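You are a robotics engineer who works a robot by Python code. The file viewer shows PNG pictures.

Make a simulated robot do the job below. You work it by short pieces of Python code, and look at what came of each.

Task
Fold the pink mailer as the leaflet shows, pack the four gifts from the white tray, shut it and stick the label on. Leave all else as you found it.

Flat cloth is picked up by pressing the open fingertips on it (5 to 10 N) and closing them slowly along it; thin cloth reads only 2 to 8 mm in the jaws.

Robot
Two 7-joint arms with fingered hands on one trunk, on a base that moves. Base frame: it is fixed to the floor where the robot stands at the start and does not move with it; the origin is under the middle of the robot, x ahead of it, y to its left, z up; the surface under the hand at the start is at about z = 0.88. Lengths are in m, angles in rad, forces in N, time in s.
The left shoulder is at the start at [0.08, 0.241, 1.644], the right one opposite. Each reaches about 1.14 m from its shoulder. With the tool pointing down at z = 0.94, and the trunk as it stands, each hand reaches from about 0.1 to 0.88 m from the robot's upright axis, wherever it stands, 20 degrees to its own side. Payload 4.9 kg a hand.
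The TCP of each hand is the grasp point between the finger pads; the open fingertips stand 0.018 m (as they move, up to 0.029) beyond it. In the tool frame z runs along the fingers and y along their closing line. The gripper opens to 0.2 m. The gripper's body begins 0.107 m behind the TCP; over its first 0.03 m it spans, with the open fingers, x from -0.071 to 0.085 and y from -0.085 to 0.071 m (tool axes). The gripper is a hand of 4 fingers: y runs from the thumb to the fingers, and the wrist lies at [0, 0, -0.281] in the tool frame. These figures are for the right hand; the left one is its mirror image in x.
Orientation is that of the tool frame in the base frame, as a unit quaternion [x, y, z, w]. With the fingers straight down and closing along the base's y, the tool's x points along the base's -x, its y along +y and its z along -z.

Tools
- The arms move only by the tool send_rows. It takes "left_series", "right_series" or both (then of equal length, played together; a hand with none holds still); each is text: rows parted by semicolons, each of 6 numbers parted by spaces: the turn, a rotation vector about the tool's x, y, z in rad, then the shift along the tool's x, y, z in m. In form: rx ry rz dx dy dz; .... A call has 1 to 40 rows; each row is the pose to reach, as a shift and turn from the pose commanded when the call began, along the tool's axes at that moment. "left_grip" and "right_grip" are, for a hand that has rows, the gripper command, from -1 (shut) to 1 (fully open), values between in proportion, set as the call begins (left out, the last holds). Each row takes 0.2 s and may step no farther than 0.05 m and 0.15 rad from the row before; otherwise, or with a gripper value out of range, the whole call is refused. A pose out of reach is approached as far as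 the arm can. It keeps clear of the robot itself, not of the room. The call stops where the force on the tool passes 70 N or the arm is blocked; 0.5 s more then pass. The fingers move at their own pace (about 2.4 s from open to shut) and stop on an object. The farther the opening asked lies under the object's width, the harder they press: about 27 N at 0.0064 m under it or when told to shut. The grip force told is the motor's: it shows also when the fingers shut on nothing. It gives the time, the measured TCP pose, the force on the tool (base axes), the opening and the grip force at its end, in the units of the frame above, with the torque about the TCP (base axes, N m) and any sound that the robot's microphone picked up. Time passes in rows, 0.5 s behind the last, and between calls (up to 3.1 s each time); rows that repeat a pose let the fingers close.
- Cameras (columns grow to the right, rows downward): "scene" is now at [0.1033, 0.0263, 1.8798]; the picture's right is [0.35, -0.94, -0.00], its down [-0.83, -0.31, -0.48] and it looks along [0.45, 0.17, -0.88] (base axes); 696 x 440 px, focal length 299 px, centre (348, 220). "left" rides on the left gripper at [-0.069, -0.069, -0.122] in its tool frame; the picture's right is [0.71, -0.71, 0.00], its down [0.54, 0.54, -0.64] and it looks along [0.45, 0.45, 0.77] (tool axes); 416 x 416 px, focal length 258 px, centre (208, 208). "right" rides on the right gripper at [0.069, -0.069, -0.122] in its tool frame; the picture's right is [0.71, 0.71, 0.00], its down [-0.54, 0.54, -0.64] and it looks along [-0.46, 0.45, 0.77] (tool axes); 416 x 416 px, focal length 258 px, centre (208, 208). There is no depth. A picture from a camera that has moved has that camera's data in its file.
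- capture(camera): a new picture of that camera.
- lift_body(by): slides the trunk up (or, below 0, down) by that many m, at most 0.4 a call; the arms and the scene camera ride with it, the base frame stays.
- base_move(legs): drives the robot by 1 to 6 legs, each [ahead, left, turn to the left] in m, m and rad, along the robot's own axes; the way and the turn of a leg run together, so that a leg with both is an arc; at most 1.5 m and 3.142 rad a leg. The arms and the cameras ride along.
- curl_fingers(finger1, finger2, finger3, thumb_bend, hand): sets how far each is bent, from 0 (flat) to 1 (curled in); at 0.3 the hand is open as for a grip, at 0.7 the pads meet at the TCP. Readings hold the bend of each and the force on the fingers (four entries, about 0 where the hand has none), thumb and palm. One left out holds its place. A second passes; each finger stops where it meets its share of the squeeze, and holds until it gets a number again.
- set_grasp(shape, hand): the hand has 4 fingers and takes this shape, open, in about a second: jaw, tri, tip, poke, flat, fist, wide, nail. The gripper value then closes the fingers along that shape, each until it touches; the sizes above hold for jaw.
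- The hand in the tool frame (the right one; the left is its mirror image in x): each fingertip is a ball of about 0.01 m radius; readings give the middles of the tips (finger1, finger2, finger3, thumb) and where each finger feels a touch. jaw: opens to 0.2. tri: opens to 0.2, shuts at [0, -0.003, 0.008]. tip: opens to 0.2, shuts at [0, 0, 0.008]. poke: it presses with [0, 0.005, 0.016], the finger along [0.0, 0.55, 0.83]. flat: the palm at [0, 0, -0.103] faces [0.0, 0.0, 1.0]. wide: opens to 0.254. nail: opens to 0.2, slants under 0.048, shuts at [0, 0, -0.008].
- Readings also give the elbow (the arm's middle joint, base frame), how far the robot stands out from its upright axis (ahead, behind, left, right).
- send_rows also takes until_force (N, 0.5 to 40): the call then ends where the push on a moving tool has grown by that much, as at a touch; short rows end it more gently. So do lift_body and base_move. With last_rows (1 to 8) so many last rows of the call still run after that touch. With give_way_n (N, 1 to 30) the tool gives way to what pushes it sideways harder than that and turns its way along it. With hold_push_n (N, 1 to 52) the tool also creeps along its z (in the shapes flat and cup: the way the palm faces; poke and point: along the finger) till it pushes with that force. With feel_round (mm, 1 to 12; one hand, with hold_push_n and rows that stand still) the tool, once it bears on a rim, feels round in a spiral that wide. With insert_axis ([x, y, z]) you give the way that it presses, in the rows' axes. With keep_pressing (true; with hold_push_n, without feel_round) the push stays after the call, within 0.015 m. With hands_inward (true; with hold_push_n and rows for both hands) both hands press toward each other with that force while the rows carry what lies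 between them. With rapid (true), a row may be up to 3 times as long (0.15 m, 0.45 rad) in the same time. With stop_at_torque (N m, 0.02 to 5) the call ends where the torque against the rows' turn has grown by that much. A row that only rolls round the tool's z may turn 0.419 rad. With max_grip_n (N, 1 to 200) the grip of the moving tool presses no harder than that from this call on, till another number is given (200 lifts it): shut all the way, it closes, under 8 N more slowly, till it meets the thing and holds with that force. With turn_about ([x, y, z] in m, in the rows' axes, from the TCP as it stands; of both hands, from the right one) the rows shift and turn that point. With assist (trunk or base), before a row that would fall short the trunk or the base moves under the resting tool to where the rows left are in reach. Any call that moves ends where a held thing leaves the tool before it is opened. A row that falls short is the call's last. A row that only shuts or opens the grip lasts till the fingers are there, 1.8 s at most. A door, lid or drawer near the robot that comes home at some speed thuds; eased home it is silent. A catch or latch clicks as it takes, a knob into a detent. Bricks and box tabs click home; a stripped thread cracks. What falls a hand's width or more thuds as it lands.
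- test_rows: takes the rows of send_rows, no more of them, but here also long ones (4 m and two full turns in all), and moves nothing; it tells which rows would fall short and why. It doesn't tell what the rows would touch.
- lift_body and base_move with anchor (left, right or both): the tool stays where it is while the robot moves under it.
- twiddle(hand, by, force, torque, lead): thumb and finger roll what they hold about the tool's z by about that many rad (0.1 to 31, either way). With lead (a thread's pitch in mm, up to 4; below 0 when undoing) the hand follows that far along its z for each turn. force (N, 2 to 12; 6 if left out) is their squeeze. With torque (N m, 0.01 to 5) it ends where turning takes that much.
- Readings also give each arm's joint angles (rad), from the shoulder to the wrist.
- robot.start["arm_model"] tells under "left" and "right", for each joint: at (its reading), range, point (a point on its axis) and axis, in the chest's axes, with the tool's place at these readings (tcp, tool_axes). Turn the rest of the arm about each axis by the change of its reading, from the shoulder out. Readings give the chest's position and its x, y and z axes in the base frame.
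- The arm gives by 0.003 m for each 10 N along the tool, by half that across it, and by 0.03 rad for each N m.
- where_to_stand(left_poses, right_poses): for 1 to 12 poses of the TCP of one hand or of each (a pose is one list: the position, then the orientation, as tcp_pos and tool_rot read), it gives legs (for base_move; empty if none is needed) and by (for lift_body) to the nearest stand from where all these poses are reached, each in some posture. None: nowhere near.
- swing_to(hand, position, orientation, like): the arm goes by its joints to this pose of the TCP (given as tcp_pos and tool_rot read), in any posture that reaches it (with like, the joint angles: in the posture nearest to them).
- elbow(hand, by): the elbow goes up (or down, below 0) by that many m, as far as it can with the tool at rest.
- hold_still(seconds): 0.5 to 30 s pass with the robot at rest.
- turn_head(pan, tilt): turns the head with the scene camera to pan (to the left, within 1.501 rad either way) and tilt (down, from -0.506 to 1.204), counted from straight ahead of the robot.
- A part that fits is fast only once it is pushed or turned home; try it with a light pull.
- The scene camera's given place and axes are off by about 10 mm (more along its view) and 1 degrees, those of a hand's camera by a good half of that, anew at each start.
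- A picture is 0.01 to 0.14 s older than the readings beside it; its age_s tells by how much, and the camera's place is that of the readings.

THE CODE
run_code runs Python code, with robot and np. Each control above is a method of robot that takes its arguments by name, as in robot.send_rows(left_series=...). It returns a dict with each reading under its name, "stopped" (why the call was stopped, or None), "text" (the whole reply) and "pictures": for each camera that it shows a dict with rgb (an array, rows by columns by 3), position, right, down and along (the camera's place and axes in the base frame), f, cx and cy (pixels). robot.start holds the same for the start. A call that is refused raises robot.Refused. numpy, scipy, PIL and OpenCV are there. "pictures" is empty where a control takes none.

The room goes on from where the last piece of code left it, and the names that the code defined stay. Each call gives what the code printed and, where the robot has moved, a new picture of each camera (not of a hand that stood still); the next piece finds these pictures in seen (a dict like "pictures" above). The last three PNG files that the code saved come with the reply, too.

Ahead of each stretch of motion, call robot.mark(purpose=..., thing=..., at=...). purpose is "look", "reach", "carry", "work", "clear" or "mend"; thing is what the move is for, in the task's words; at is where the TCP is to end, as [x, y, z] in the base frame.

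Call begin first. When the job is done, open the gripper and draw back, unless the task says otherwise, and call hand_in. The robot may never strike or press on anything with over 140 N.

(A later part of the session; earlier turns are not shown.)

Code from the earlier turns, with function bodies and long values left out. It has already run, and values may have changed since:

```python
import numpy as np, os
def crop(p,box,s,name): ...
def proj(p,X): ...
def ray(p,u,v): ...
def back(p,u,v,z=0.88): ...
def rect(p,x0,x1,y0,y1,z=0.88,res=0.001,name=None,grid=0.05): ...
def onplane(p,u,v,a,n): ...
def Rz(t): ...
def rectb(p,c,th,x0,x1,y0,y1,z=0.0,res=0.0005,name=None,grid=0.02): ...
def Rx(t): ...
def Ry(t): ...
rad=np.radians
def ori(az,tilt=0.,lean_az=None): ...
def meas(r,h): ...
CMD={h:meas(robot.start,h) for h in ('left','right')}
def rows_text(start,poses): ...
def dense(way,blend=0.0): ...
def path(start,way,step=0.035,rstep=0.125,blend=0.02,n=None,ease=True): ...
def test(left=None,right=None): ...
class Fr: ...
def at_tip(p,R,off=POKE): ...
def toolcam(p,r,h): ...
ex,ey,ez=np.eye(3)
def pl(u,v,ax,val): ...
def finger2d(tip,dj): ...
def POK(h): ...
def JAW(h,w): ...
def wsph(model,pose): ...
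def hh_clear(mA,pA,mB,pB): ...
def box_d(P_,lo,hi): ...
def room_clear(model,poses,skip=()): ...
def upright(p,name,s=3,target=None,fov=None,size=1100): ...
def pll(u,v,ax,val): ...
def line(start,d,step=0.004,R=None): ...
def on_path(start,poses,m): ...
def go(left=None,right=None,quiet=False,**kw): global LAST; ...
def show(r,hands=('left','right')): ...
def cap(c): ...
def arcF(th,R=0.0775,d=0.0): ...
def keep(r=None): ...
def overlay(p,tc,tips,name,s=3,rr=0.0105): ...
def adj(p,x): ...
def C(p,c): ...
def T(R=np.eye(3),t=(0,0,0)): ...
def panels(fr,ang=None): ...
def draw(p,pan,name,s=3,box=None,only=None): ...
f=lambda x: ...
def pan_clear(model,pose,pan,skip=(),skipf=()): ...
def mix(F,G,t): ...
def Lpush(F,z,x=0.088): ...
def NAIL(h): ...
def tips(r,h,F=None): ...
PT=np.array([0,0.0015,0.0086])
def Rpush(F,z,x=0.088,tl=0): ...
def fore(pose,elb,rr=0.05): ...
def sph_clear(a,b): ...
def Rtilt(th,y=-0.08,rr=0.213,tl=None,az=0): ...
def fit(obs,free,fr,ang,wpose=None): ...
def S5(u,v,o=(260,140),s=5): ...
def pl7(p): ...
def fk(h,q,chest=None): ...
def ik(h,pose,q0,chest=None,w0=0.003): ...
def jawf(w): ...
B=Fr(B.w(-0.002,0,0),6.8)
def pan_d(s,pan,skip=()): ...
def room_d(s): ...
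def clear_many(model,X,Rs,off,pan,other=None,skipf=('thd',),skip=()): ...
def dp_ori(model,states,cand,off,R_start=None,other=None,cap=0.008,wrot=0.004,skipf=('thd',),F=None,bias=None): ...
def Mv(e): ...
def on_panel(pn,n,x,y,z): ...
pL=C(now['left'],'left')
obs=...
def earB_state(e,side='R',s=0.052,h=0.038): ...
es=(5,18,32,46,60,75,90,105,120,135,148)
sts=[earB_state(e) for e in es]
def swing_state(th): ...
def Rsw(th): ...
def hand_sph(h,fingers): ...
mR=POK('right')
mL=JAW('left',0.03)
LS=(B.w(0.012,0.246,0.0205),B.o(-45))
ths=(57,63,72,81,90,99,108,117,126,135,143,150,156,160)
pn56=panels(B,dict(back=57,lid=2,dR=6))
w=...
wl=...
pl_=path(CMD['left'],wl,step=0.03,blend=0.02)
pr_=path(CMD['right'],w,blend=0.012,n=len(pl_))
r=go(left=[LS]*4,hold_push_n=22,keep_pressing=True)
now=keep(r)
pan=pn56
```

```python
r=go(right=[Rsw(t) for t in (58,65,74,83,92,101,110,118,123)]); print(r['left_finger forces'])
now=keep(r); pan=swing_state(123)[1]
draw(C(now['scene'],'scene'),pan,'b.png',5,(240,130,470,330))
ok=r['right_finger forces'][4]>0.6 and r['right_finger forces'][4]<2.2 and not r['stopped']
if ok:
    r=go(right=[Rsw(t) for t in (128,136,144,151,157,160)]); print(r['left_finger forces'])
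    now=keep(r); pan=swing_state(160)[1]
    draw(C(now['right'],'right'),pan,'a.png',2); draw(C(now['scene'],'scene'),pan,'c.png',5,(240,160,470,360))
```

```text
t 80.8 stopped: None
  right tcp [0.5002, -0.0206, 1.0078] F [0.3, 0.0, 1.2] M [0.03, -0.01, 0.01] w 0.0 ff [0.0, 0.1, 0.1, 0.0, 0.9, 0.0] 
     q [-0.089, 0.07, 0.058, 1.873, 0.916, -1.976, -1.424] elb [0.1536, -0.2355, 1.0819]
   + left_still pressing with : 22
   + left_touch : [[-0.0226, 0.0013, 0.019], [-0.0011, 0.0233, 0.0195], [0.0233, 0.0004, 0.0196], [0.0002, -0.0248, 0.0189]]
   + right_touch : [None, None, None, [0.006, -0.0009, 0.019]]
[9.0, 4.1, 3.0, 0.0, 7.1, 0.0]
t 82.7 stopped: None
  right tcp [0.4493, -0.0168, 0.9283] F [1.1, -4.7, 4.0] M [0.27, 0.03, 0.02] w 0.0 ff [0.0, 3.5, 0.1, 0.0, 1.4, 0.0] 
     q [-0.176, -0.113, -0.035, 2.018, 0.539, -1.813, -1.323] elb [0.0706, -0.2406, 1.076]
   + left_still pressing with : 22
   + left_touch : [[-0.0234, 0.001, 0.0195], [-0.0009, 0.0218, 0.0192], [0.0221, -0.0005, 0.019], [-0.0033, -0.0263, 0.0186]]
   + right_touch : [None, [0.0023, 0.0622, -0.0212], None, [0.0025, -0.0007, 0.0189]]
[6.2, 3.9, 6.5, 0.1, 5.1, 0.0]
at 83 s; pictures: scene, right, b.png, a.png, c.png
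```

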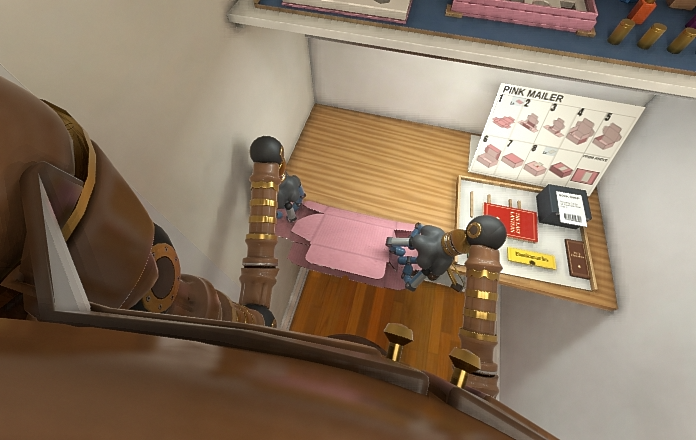

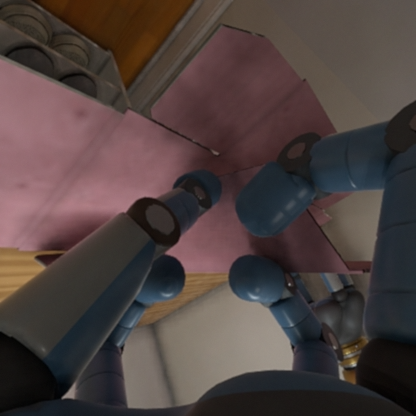

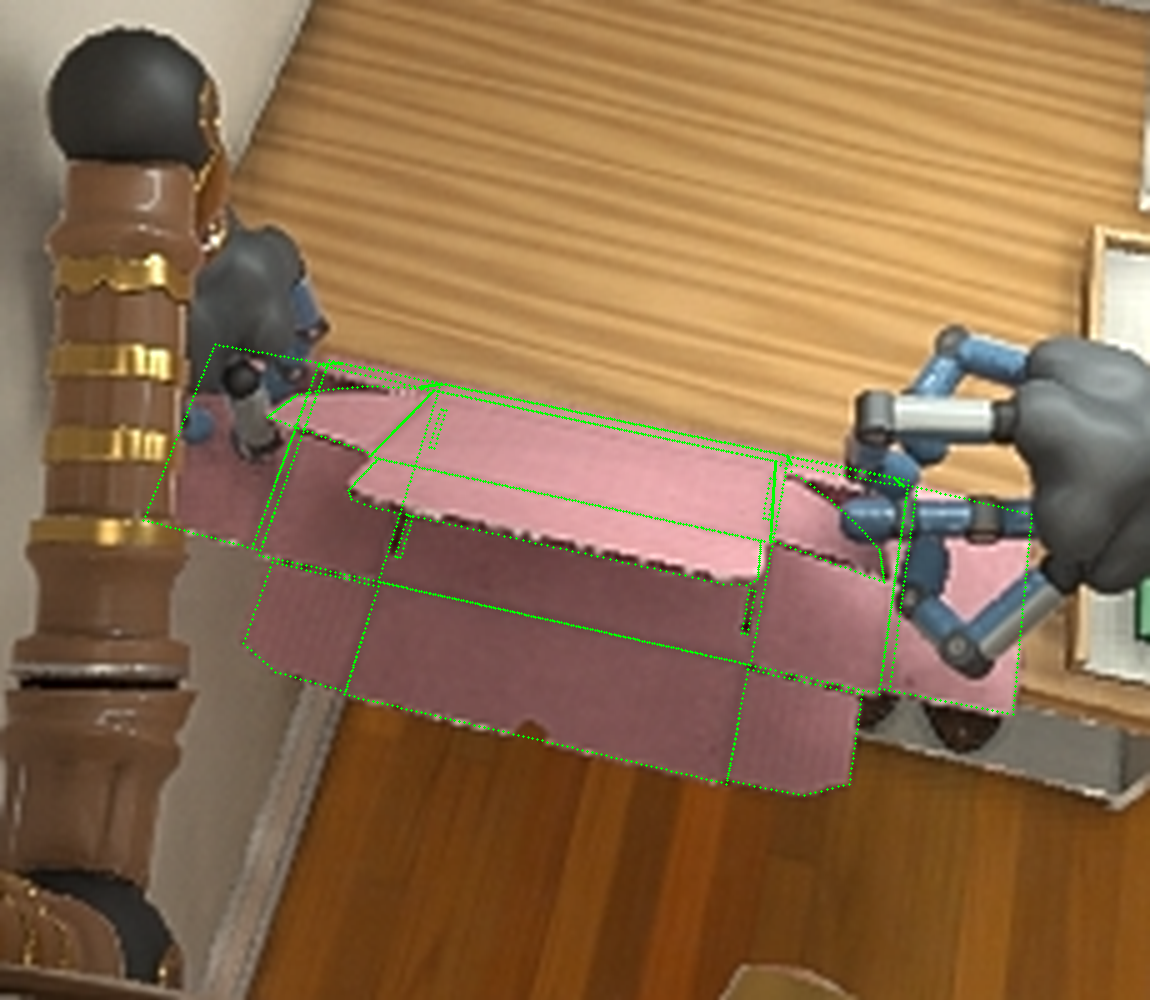

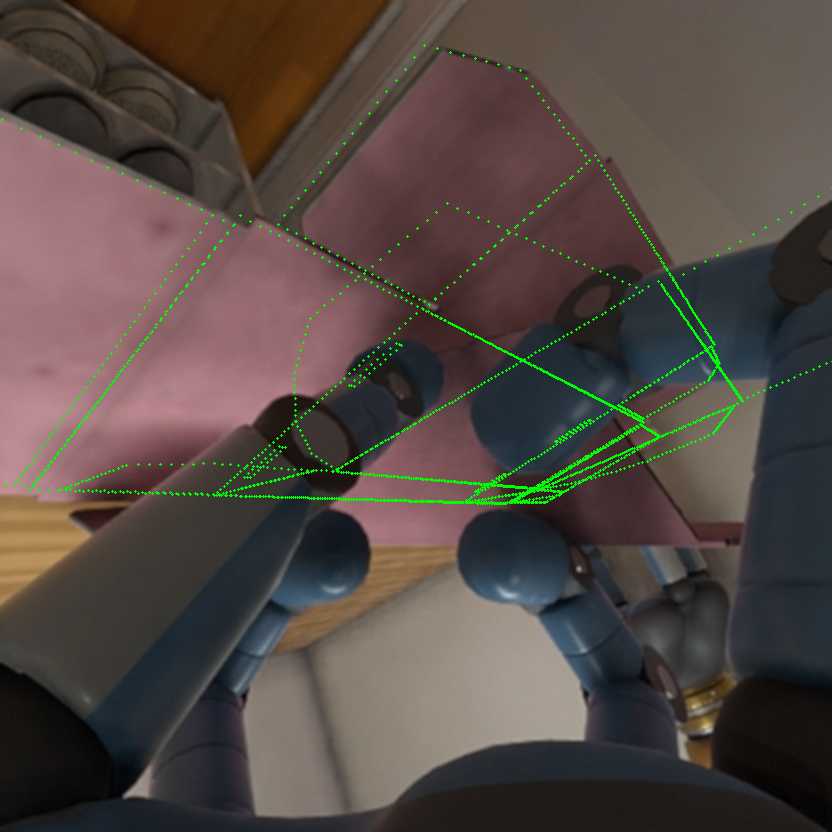

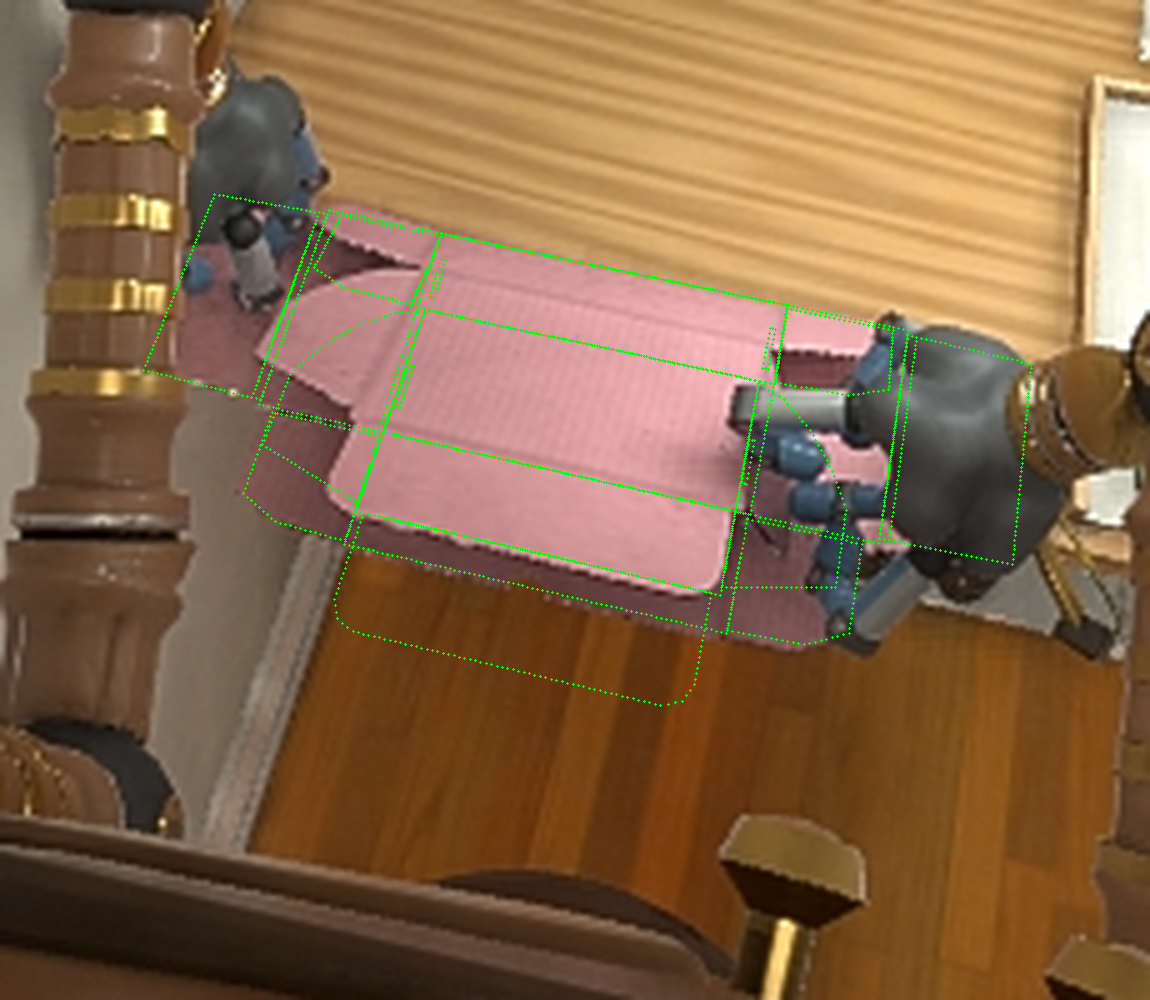

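```python
sc=C(now['scene'],'scene'); pR=C(now['right'],'right'); o=(240,160)
obs=[(*S5(258,354,o),'dL',(0.120,0.068)),(*S5(352,410,o),'lid',(0.147,0.109)),(*S5(420,267,o),'back',(0.077,0.114)),(*S5(778,352,o),'back',(0.077,-0.114)),(*S5(735,512,o),'lid',(0.147,-0.109)),(*S5(783,551,o),'dR',(0.120,-0.068)),
(pR,697/2,541/2,'lid',(0.145,-0.109)),(pR,70/2,513/2,'eBR',(0.005,-0.071)),(pR,243/2,224/2,'rR',(-0.072,0)),(pR,432/2,304/2,'base',(-0.077,-0.120))]
Bf,A=fit(obs[:7]+obs[8:],['back','lid','dR','dL'],B,dict(back=140,lid=12,dR=65,dL=0))
pan=panels(Bf,A); draw(pR,pan,'a.png',2); draw(sc,pan,'c.png',5,(240,160,470,360))
print(tips(r,'right',B).round(3)); M=pan['lid'][1]
ps=meas(r,'right')
for nm,pt in (('f2 touch',[0.0023,0.0622,-0.0212]),('th touch',[0.0025,-0.0007,0.0189])): print(nm,((ps[0]+ps[1]@pt-M[:3,3])@M[:3,:3]).round(4))
```

```text
shift [ 1.000e-04  1.100e-03 -6.352e-01] {'back': np.float64(138.3), 'lid': np.float64(16.0), 'dR': np.float64(59.9), 'dL': np.float64(-2.5)} res [-0.2 -0.   0.4  0.6  0.1  0.1 -0.7 -1.3  0.8 -1.5  0.2  1.6  0.5 -0.3
  0.1 -0.2 -0.4  0.4]
[[-0.109 -0.17   0.08 ]
 [-0.076 -0.142  0.098]
 [-0.041 -0.17   0.079]
 [-0.076 -0.147  0.039]]
f2 touch [ 0.1055 -0.1102  0.0003]
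th touch [ 0.0765 -0.1442  0.0601]
at 83 s; pictures: a.png, c.png
```

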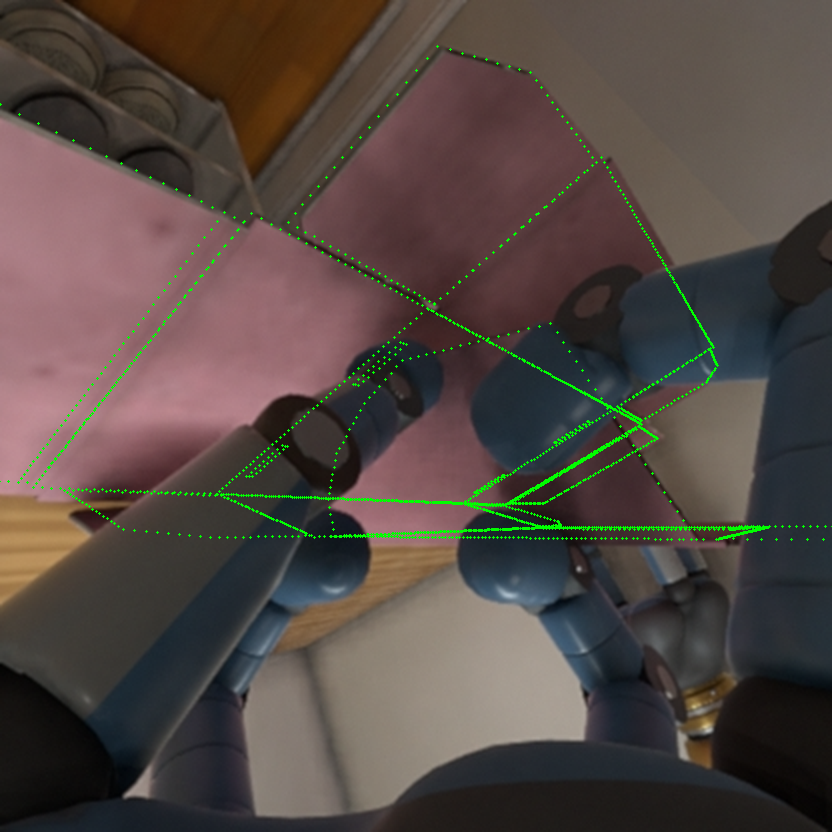

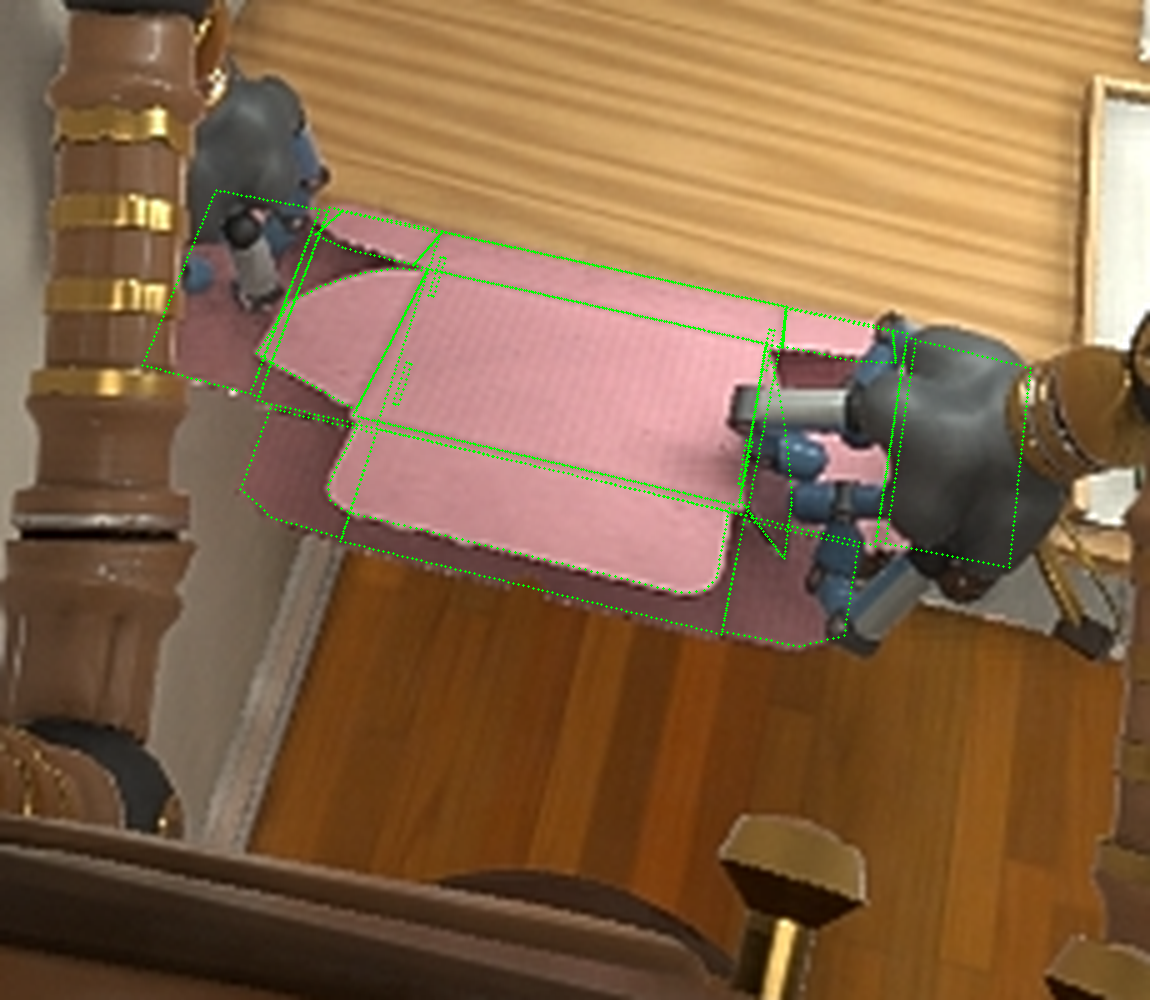

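```python
draw(C(now['left'],'left'),pan,'a.png',3); crop(now['scene'],(270,175,350,245),12,'b.png')
```

```text
at 83 s; pictures: a.png, b.png
```

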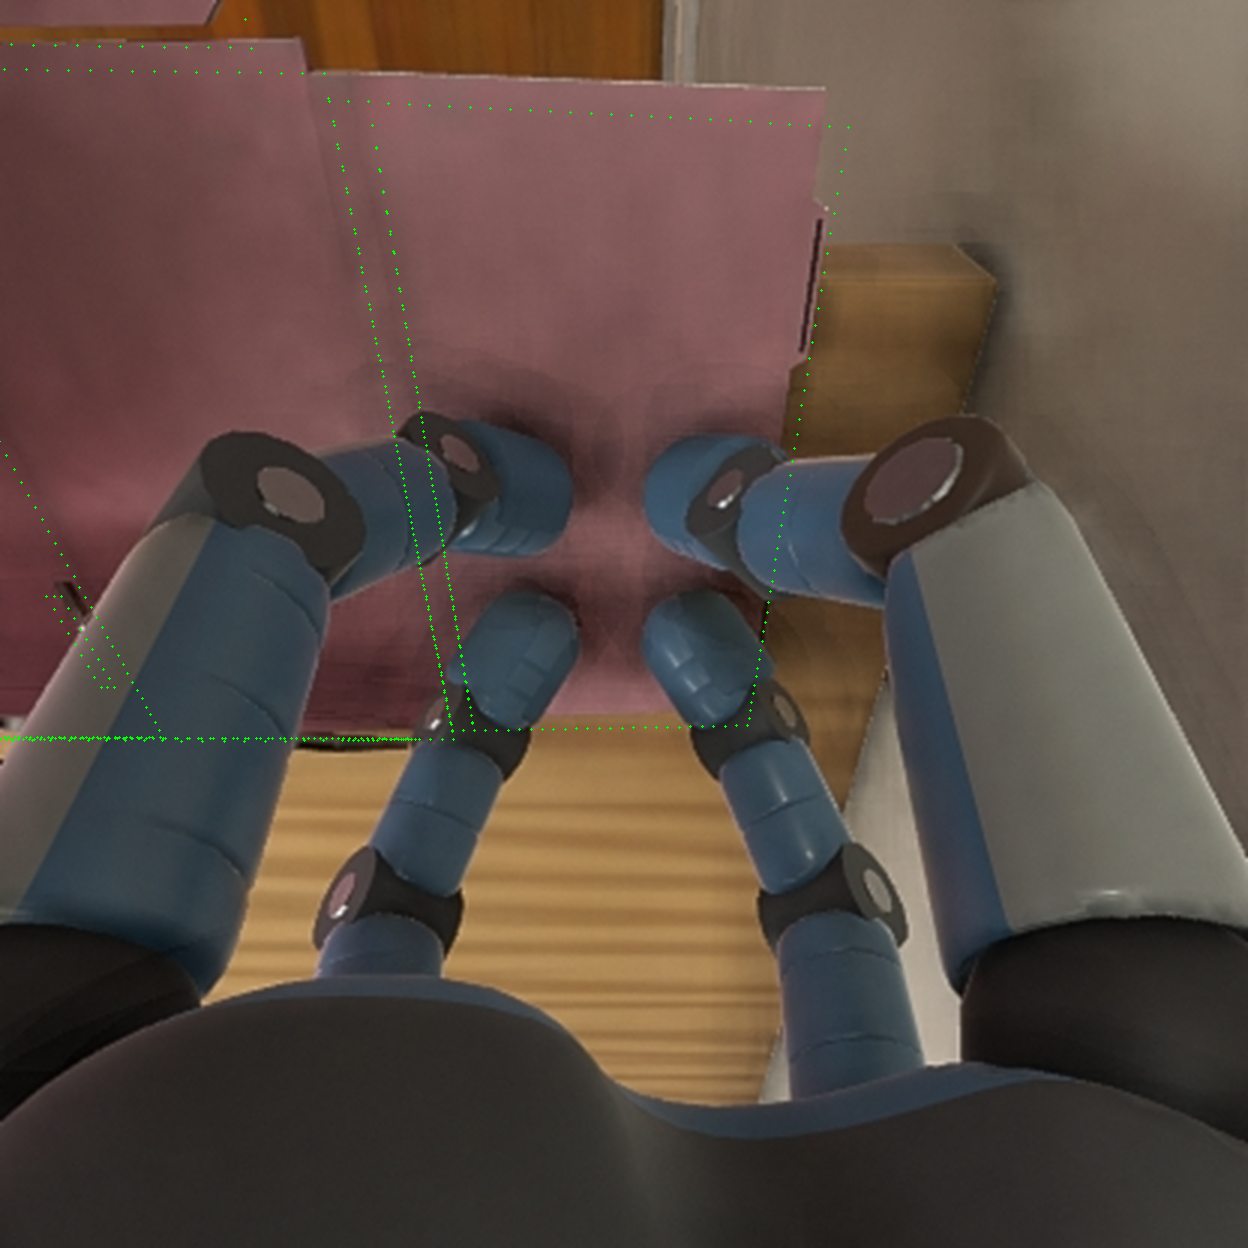

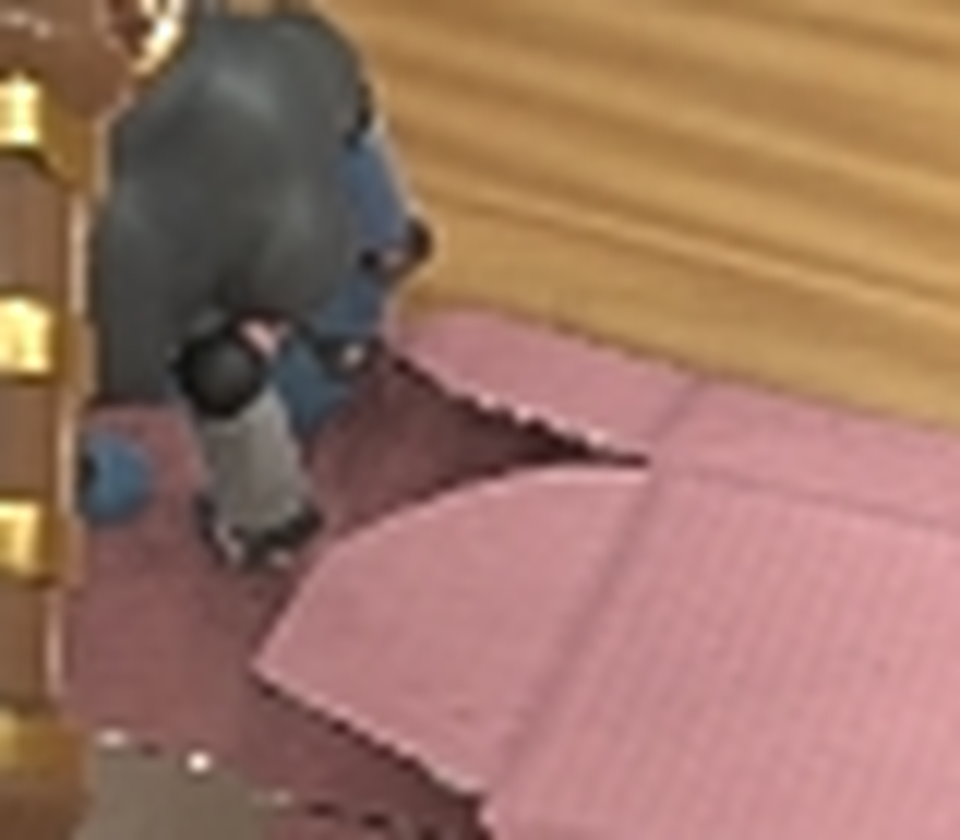

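```python
B=Fr(B.w(-0.001,0.0005,0),6.5)
def st(A,n,x,y): pn=panels(B,A); return on_panel(pn,n,x,y,-0.0118),pn
sts=[st(dict(back=131,lid=14,dR=50),'dR',0.076,-0.062),st(dict(back=124,lid=12,dR=38),'dR',0.074,-0.05),st(dict(back=122,lid=11,dR=30),'dR',0.07,-0.032),st(dict(back=124,lid=10,dR=22),'dR',0.062,-0.014),
st(dict(back=128,lid=9,dR=18),'lid',0.05,-0.103),st(dict(back=134,lid=7,dR=18),'lid',0.032,-0.092),st(dict(back=141,lid=5,dR=18),'lid',0.012,-0.085),st(dict(back=149,lid=4,dR=18),'back',0.07,-0.08),st(dict(back=156,lid=4,dR=18),'back',0.066,-0.08),st(dict(back=161,lid=4,dR=18),'back',0.064,-0.08)]
cand=[(az,tl,ln) for az in range(40,111,10) for tl in range(0,61,10) for ln in ((90,) if tl==0 else (70,90,110,125))]
res=dp_ori(mR,sts,cand,PT,R_start=CMD['right'][1],other=wsph(mL,CMD['left']),cap=0.005)
for s,x in zip(sts,res): print(B.b(s[0]).round(3),x)
```

```text
[-0.06  -0.158  0.069] ((100, 40, 125), 0.0119)
[-0.036 -0.156  0.1  ] ((100, 40, 125), 0.0207)
[-0.017 -0.143  0.113] ((100, 40, 125), 0.0149)
[-0.007 -0.126  0.112] ((100, 40, 125), 0.0102)
[-0.    -0.103  0.103] ((100, 40, 125), 0.0085)
[ 0.005 -0.092  0.085] ((100, 40, 125), 0.009)
[ 0.012 -0.085  0.065] ((100, 40, 125), 0.0095)
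[ 0.022 -0.08   0.046] ((100, 40, 125), 0.0093)
[ 0.02  -0.08   0.038] ((100, 40, 125), 0.0087)
[ 0.019 -0.08   0.032] ((100, 40, 125), 0.0082)
at 83 s; pictures: none, as the robot has not moved
```

```python
Ro=B.o(100,40,122)
w=[at_tip(sts[0][0],B.o(95,35,105),PT)]+[at_tip(s[0],Ro,PT) for s in sts[1:]]
t=robot.test_rows(right_series=rows_text(CMD['right'],w))['text']; print(t)
if t.startswith('every'):
    robot.mark(purpose='mend',thing='back wall of the pink mailer',at=list(w[5][0]))
    r=go(right=path(CMD['right'],w[:6],step=0.016,rstep=0.08,blend=0.008))
    now=keep(r); pan=sts[5][1]
    draw(C(now['right'],'right'),pan,'a.png',2); draw(C(now['scene'],'scene'),pan,'c.png',5,(240,160,470,360))
```

```text
every row is in reach
right fingertips at the last pose, as now bent (base frame): [[0.52, 0.029, 0.957], [0.546, 0.066, 0.969], [0.581, 0.053, 0.94], [0.532, 0.064, 0.912]]
t 88.3 stopped: None
  right tcp [0.5224, 0.0455, 0.9723] F [-1.4, -3.2, 1.4] M [-0.02, 0.03, 0.01] w 0.0 ff [0.0, 1.2, 0.1, 0.0, 2.7, 0.0] 
     q [0.576, 0.527, -1.203, 1.583, 1.21, -1.717, -1.059] elb [0.3035, -0.3403, 1.1455]
   + left_still pressing with : 22
   + left_touch : [[-0.0239, 0.0042, 0.0191], [-0.0015, 0.0233, 0.0189], None, [-0.0016, -0.027, 0.0191]]
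   + right_touch : [None, [0.0063, 0.0317, -0.0291], None, [-0.0055, 0.0059, 0.0064]]
at 88 s; pictures: scene, right, a.png, c.png
```

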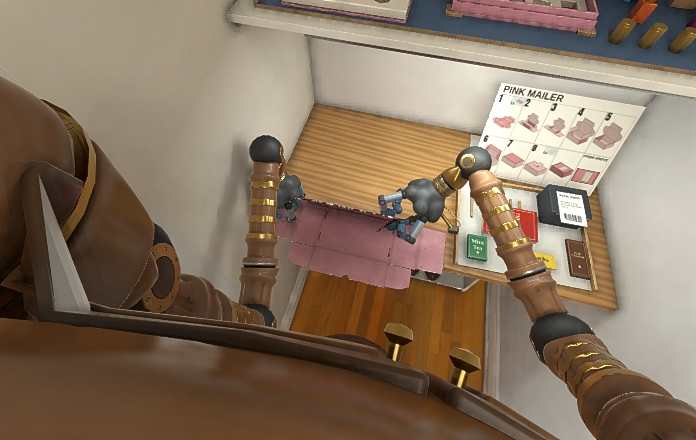

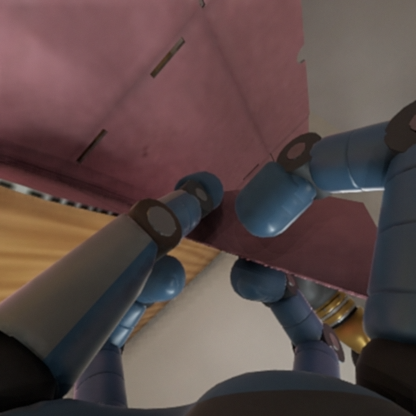

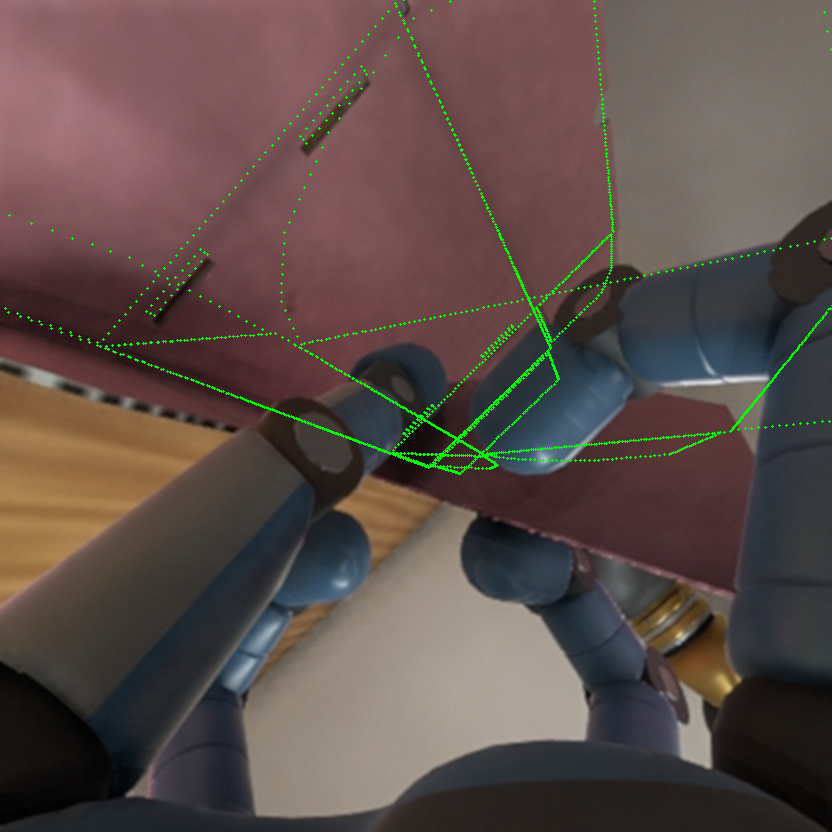

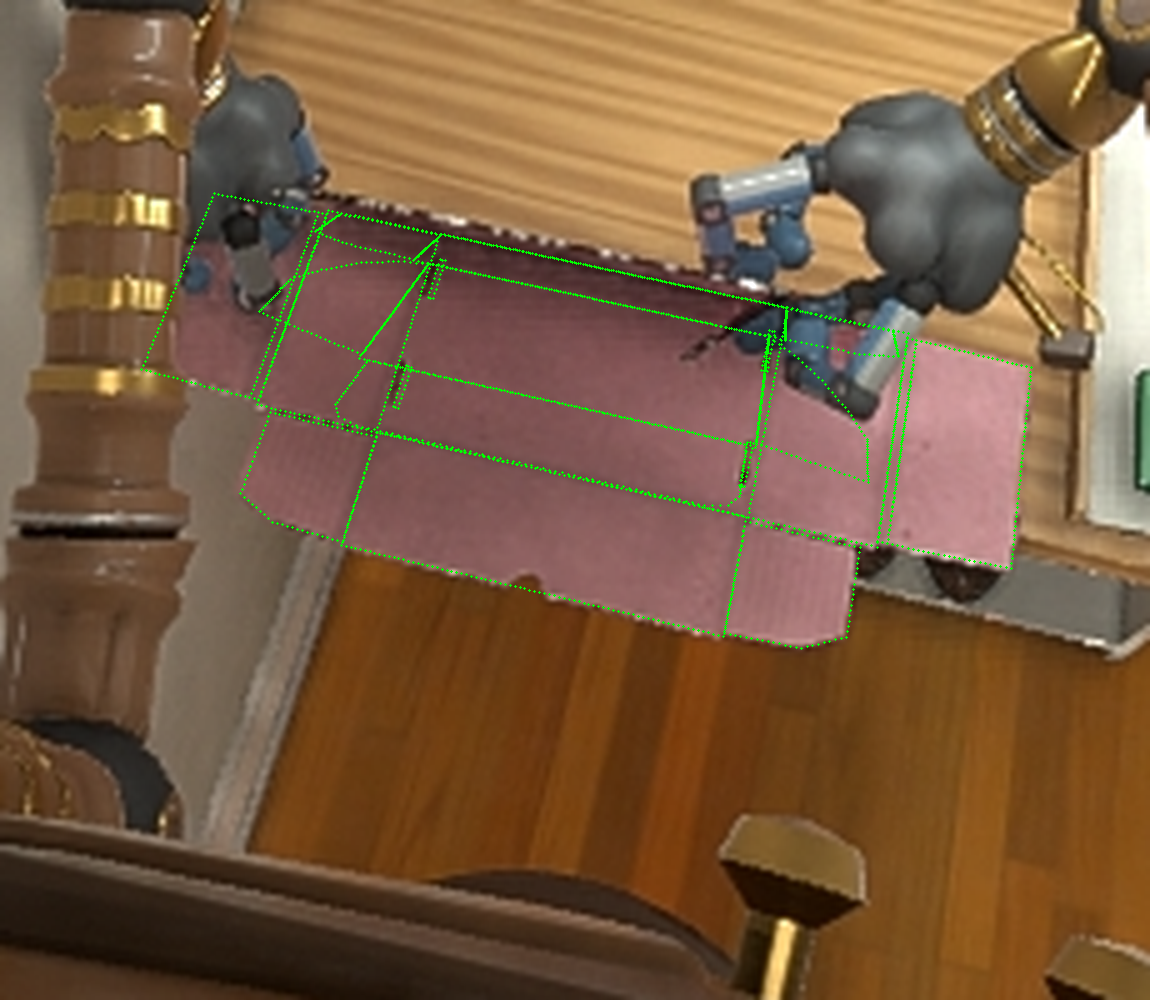

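```python
pR=C(now['right'],'right'); sc=C(now['scene'],'scene')
obs=[(pR,738/2,595/2,'lid',(0.140,-0.109)),(pR,728/2,404/2,'dR',(0.120,-0.068)),(*S5(682,358,o),'dR',(0.120,-0.068)),(*S5(745,285,o),'tuck',(0.068,-0.1)),(pR,445/2,503/2,'lid',(0.03,-0.109))]
Bf,A=fit(obs[1:4],['back','dR'],B,dict(back=112,lid=3,dR=115),(0.0005,0.0005,0.1))
draw(pR,panels(Bf,A),'a.png',2); print(tips(r,'right',B).round(3))
def fl(th): return 60
sts=[st(dict(back=t,lid=l,dR=62),'lid',x,y) for t,l,x,y in [(62,1,0.03,-0.135),(62,1,0.03,-0.11),(62,1,0.03,-0.084),(72,2,0.03,-0.084),(84,3,0.03,-0.084),(96,3,0.028,-0.084),(108,4,0.026,-0.084),(120,5,0.022,-0.082),(132,5,0.014,-0.08)]]+[st(dict(back=t,lid=3,dR=50),'back',x,-0.078) for t,x in ((143,0.075),(152,0.068),(160,0.065))]
cand=[(az,tl,ln) for az in range(70,141,10) for tl in range(30,81,10) for ln in (90,100,110,120,130,140)]
bias=np.array([0.00006*max(0,ln-100)+0.00002*abs(az-100) for az,tl,ln in cand])
res=dp_ori(mR,sts,cand,PT,R_start=CMD['right'][1],other=wsph(mL,CMD['left']),cap=0.005,bias=bias)
for s,x in zip(sts,res): print(B.b(s[0]).round(3),x,pan_clear(mR,at_tip(s[0],B.o(*x[0]),PT),s[1],skipf=('thd',)))
```

```text
shift [ 0.0001  0.0004 -0.0131] {'back': np.float64(115.8), 'dR': np.float64(134.9)} res [ 0.8  0.9 -0.5  1.4  5.1  1.2]
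[[-0.013 -0.127  0.128]
 [ 0.018 -0.092  0.141]
 [ 0.051 -0.11   0.111]
 [ 0.003 -0.094  0.085]]
[ 0.136 -0.135  0.089] ((90, 80, 120), 0.0208) (0.0208, 'eBR', 'thm')
[ 0.136 -0.11   0.089] ((90, 80, 120), 0.0089) (0.0089, 'dR', 'f2m')
[ 0.136 -0.084  0.089] ((110, 70, 140), -0.0011) (-0.0011, 'lid', 'f2m')
[ 0.119 -0.084  0.099] ((110, 70, 140), 0.0065) (0.0065, 'dR', 'f1m')
[ 0.097 -0.084  0.106] ((110, 70, 130), 0.007) (0.007, 'dR', 'f1m')
[ 0.075 -0.084  0.106] ((110, 70, 130), 0.0097) (0.0097, 'lid', 'thm')
[ 0.053 -0.084  0.102] ((110, 70, 120), 0.0055) (0.0055, 'lid', 'thm')
[ 0.034 -0.082  0.091] ((110, 60, 120), 0.0059) (0.0059, 'lid', 'thm')
[ 0.022 -0.08   0.075] ((110, 50, 120), 0.0059) (0.0059, 'dR', 'f1m')
[ 0.023 -0.078  0.055] ((110, 50, 120), 0.0066) (0.0066, 'back', 'thm')
[ 0.021 -0.078  0.042] ((100, 40, 110), 0.0066) (0.0066, 'dR', 'f1m')
[ 0.018 -0.078  0.033] ((100, 40, 110), 0.0067) (0.0067, 'back', 'thm')
at 88 s; pictures: a.png
```

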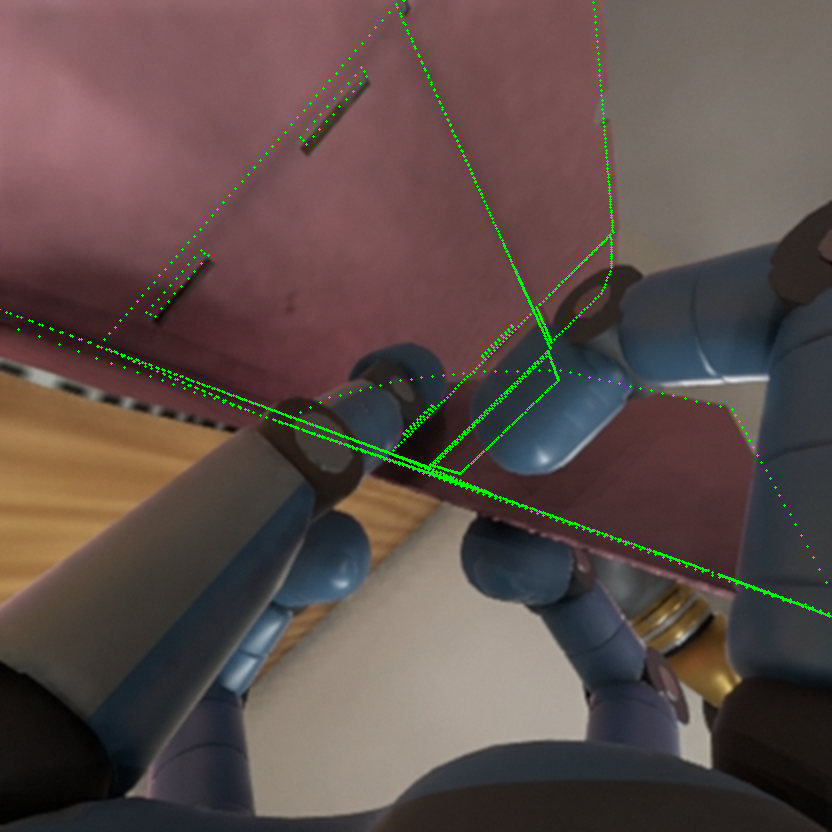

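```python
sched=[(63,1,'lid',0.03,-0.135,(100,72,112)),(63,1,'lid',0.03,-0.11,(100,74,114)),(65,1,'lid',0.03,-0.091,(100,76,115)),(74,2,'lid',0.03,-0.09,(102,76,117)),(85,3,'lid',0.03,-0.088,(104,74,120)),(96,3,'lid',0.028,-0.086,(106,70,122)),(108,4,'lid',0.026,-0.084,(108,66,122)),(120,5,'lid',0.022,-0.082,(108,58,121)),(132,5,'lid',0.014,-0.08,(108,50,120)),(143,3,'back',0.075,-0.078,(104,45,117)),(152,0,'back',0.068,-0.078,(100,40,113)),(158,-6,'back',0.064,-0.078,(100,38,112)),(161,-10,'back',0.062,-0.078,(100,38,112))]
SW=[]
for t,l,n,x,y,o_ in sched:
    X,pn=st(dict(back=t,lid=l,dR=70),n,x,y); ps=at_tip(X,B.o(*o_),PT); SW.append(ps)
    print(t,B.b(X).round(3),pan_clear(mR,ps,pn,skip=('dR',),skipf=('thd',)),pan_clear(mR,ps,{'dR':pn['dR']})[0::2],room_clear(mR,[ps]))
w0=[at_tip(B.w(0.035,-0.102,0.10),B.o(100,45,120),PT),at_tip(B.w(0.07,-0.125,0.105),B.o(100,52,117),PT),at_tip(B.w(0.105,-0.145,0.10),B.o(100,63,114),PT)]
pr_=path(CMD['right'],w0+SW[:3],step=0.02,blend=0.01)
test(right=pr_+SW[3:])
```

```text
63 [ 0.134 -0.135  0.09 ] (0.0226, 'lid', 'f2m') (0.018, 'thd') {'trayrim': (0.039, 'cam', 0), 'tea': (0.038, 'cam', 0)}
63 [ 0.134 -0.11   0.09 ] (-0.0015, 'lid', 'f2m') (-0.0017, 'f2m') {}
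65 [ 0.131 -0.091  0.092] (-0.0067, 'lid', 'f2m') (-0.0065, 'f2m') {}
74 [ 0.115 -0.09   0.1  ] (0.0054, 'lid', 'f2m') (0.0066, 'thd') {}
85 [ 0.095 -0.088  0.106] (0.008, 'lid', 'thm') (0.0066, 'thd') {}
96 [ 0.075 -0.086  0.106] (0.0073, 'lid', 'thm') (0.0068, 'thd') {}
108 [ 0.053 -0.084  0.102] (0.0064, 'lid', 'thm') (0.0064, 'thm') {}
120 [ 0.034 -0.082  0.091] (0.0063, 'lid', 'thm') (0.0064, 'thm') {}
132 [ 0.022 -0.08   0.075] (0.0053, 'lid', 'f1m') (0.0053, 'f1m') {}
143 [ 0.023 -0.078  0.055] (0.004, 'lid', 'f1m') (0.004, 'f1m') {}
152 [ 0.021 -0.078  0.042] (0.0064, 'lid', 'f1m') (0.0064, 'f1m') {'table': (0.032, 'thd', 0)}
158 [ 0.021 -0.078  0.035] (0.0069, 'lid', 'f1m') (0.0069, 'f1m') {'table': (0.025, 'thd', 0)}
161 [ 0.021 -0.078  0.031] (0.007, 'lid', 'f1m') (0.007, 'f1m') {'table': (0.021, 'thd', 0)}
every row is in reach
right fingertips at the last pose, as now bent (base frame): [[0.515, 0.03, 0.953], [0.541, 0.067, 0.97], [0.579, 0.052, 0.945], [0.534, 0.066, 0.913]]
at 88 s; pictures: scene
```

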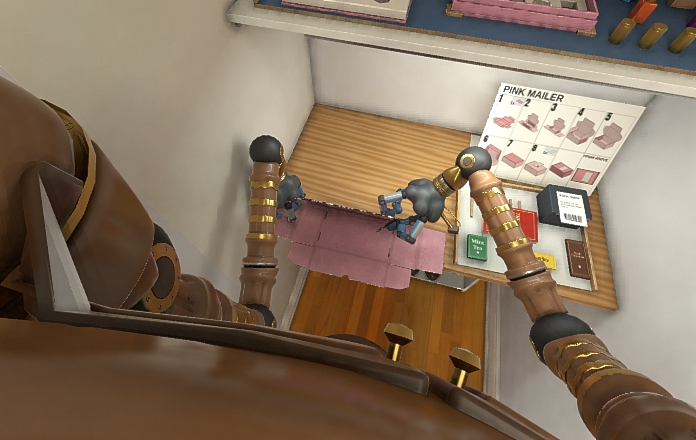

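```python
sched[0]=(63,1,'lid',0.03,-0.135,(86,74,114)); sched[1]=(63,1,'lid',0.03,-0.11,(82,78,116)); sched[2]=(64,1,'lid',0.03,-0.091,(82,78,116)); sched[3]=(74,2,'lid',0.03,-0.09,(93,77,118))
SW=[]
for k,(t,l,n,x,y,o_) in enumerate(sched):
    X,pn=st(dict(back=t,lid=l,dR=70),n,x,y)
    if k<3: X=X+B.R@[0.006,0,-0.003]
    ps=at_tip(X,B.o(*o_),PT); SW.append(ps)
    if k<5: print(t,B.b(X).round(3),pan_clear(mR,ps,pn,skipf=('thd',)),room_clear(mR,[ps]))
w0=[at_tip(B.w(0.035,-0.102,0.10),B.o(100,45,120),PT),at_tip(B.w(0.07,-0.125,0.105),B.o(97,52,117),PT),at_tip(B.w(0.11,-0.147,0.10),B.o(92,63,114),PT)]
pr_=path(CMD['right'],w0+SW[:1],step=0.02,blend=0.01)
t=robot.test_rows(right_series=rows_text(CMD['right'],pr_+SW[1:]))['text']; print(t)
if t.startswith('every'):
    robot.mark(purpose='mend',thing='lid of the pink mailer',at=list(SW[2][0]))
    r=go(right=pr_)
    now=keep(r); pan=panels(B,dict(back=64,lid=2,dR=70))
    draw(C(now['right'],'right'),pan,'a.png',2); draw(C(now['scene'],'scene'),pan,'c.png',5,(240,100,470,300))
```

```text
63 [ 0.14  -0.135  0.087] (0.0243, 'eBR', 'thm') {}
63 [ 0.14  -0.11   0.087] (0.0184, 'dR', 'f2m') {'table': (0.038, 'f3p', 0)}
64 [ 0.139 -0.091  0.088] (0.0041, 'dR', 'f1m') {'table': (0.039, 'f3p', 0)}
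74 [ 0.115 -0.09   0.1  ] (0.0067, 'dR', 'f1m') {}
85 [ 0.095 -0.088  0.106] (0.008, 'dR', 'thm') {}
right hand would fall short: row 10, 11, 12 (row 10: the arm is stretched; short by 0.022 m and 0.105 rad; another posture of the arm reaches the last pose; with assist the robot looks for a place from which the rows are in reach)
right fingertips at the last pose, as now bent (base frame): [[0.515, 0.03, 0.953], [0.541, 0.067, 0.97], [0.579, 0.052, 0.945], [0.534, 0.066, 0.913]]
at 88 s; pictures: scene
```

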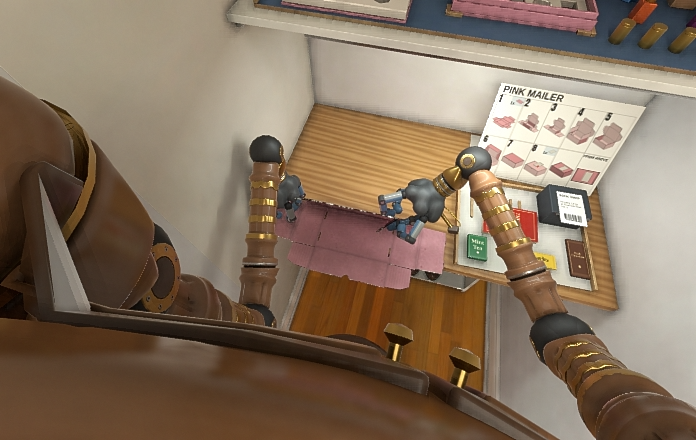

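```python
sched[0]=(63,1,'lid',0.03,-0.135,(84,72,106)); sched[1]=(63,1,'lid',0.03,-0.11,(78,76,106)); sched[2]=(64,1,'lid',0.03,-0.091,(78,76,107)); sched[3]=(74,2,'lid',0.03,-0.09,(90,76,113)); sched[4]=(85,3,'lid',0.03,-0.088,(101,74,118))
SW=[]
for k,(t,l,n,x,y,o_) in enumerate(sched):
    X,pn=st(dict(back=t,lid=l,dR=70),n,x,y)
    if k<3: X=X+B.R@[0.004,0,-0.002]
    ps=at_tip(X,B.o(*o_),PT); SW.append(ps)
    if k<5: print(t,B.b(X).round(3),pan_clear(mR,ps,pn,skip=('dR',),skipf=('thd',)),pan_clear(mR,ps,pn,skipf=('thd',)),room_clear(mR,[ps]))
w0=[at_tip(B.w(0.035,-0.102,0.10),B.o(100,45,120),PT),at_tip(B.w(0.07,-0.125,0.105),B.o(97,52,116),PT),at_tip(B.w(0.11,-0.147,0.10),B.o(91,62,110),PT)]
pr_=path(CMD['right'],w0+SW[:1],step=0.02,blend=0.01)
t=robot.test_rows(right_series=rows_text(CMD['right'],pr_+SW[1:]))['text']; print(t)
if t.startswith('every'):
    robot.mark(purpose='mend',thing='lid of the pink mailer',at=list(SW[2][0]))
    r=go(right=pr_)
    now=keep(r); pan=panels(B,dict(back=64,lid=2,dR=70))
    draw(C(now['right'],'right'),pan,'a.png',2); draw(C(now['scene'],'scene'),pan,'c.png',5,(240,100,470,300))
```

```text
63 [ 0.138 -0.135  0.088] (0.0211, 'eBR', 'thm') (0.0211, 'eBR', 'thm') {}
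63 [ 0.138 -0.11   0.088] (0.0109, 'lid', 'f2m') (0.0109, 'dR', 'f2m') {}
64 [ 0.137 -0.091  0.089] (0.008, 'lid', 'thm') (-0.004, 'dR', 'f1m') {}
74 [ 0.115 -0.09   0.1  ] (0.0057, 'lid', 'thm') (0.0022, 'dR', 'f1m') {}
85 [ 0.095 -0.088  0.106] (0.0069, 'lid', 'thm') (0.0069, 'lid', 'thm') {}
every row is in reach
right fingertips at the last pose, as now bent (base frame): [[0.515, 0.03, 0.953], [0.541, 0.067, 0.97], [0.579, 0.052, 0.945], [0.534, 0.066, 0.913]]
t 90.8 stopped: None
  right tcp [0.6595, 0.0163, 0.9726] F [-0.3, -0.7, 0.6] M [0.01, 0.01, 0.03] w 0.0 ff [0.1, 0.0, 0.1, 0.0, 0.0, 0.1] 
     q [0.34, 0.677, -0.857, 0.817, 1.742, -1.618, -1.456] elb [0.3753, -0.3106, 1.1959]
   + left_still pressing with : 22
   + left_touch : [[-0.0229, 0.0018, 0.018], [0.0037, 0.0225, 0.0191], [0.0223, -0.001, 0.0193], [-0.0001, -0.0265, 0.0191]]
at 91 s; pictures: scene, right, a.png, c.png
```

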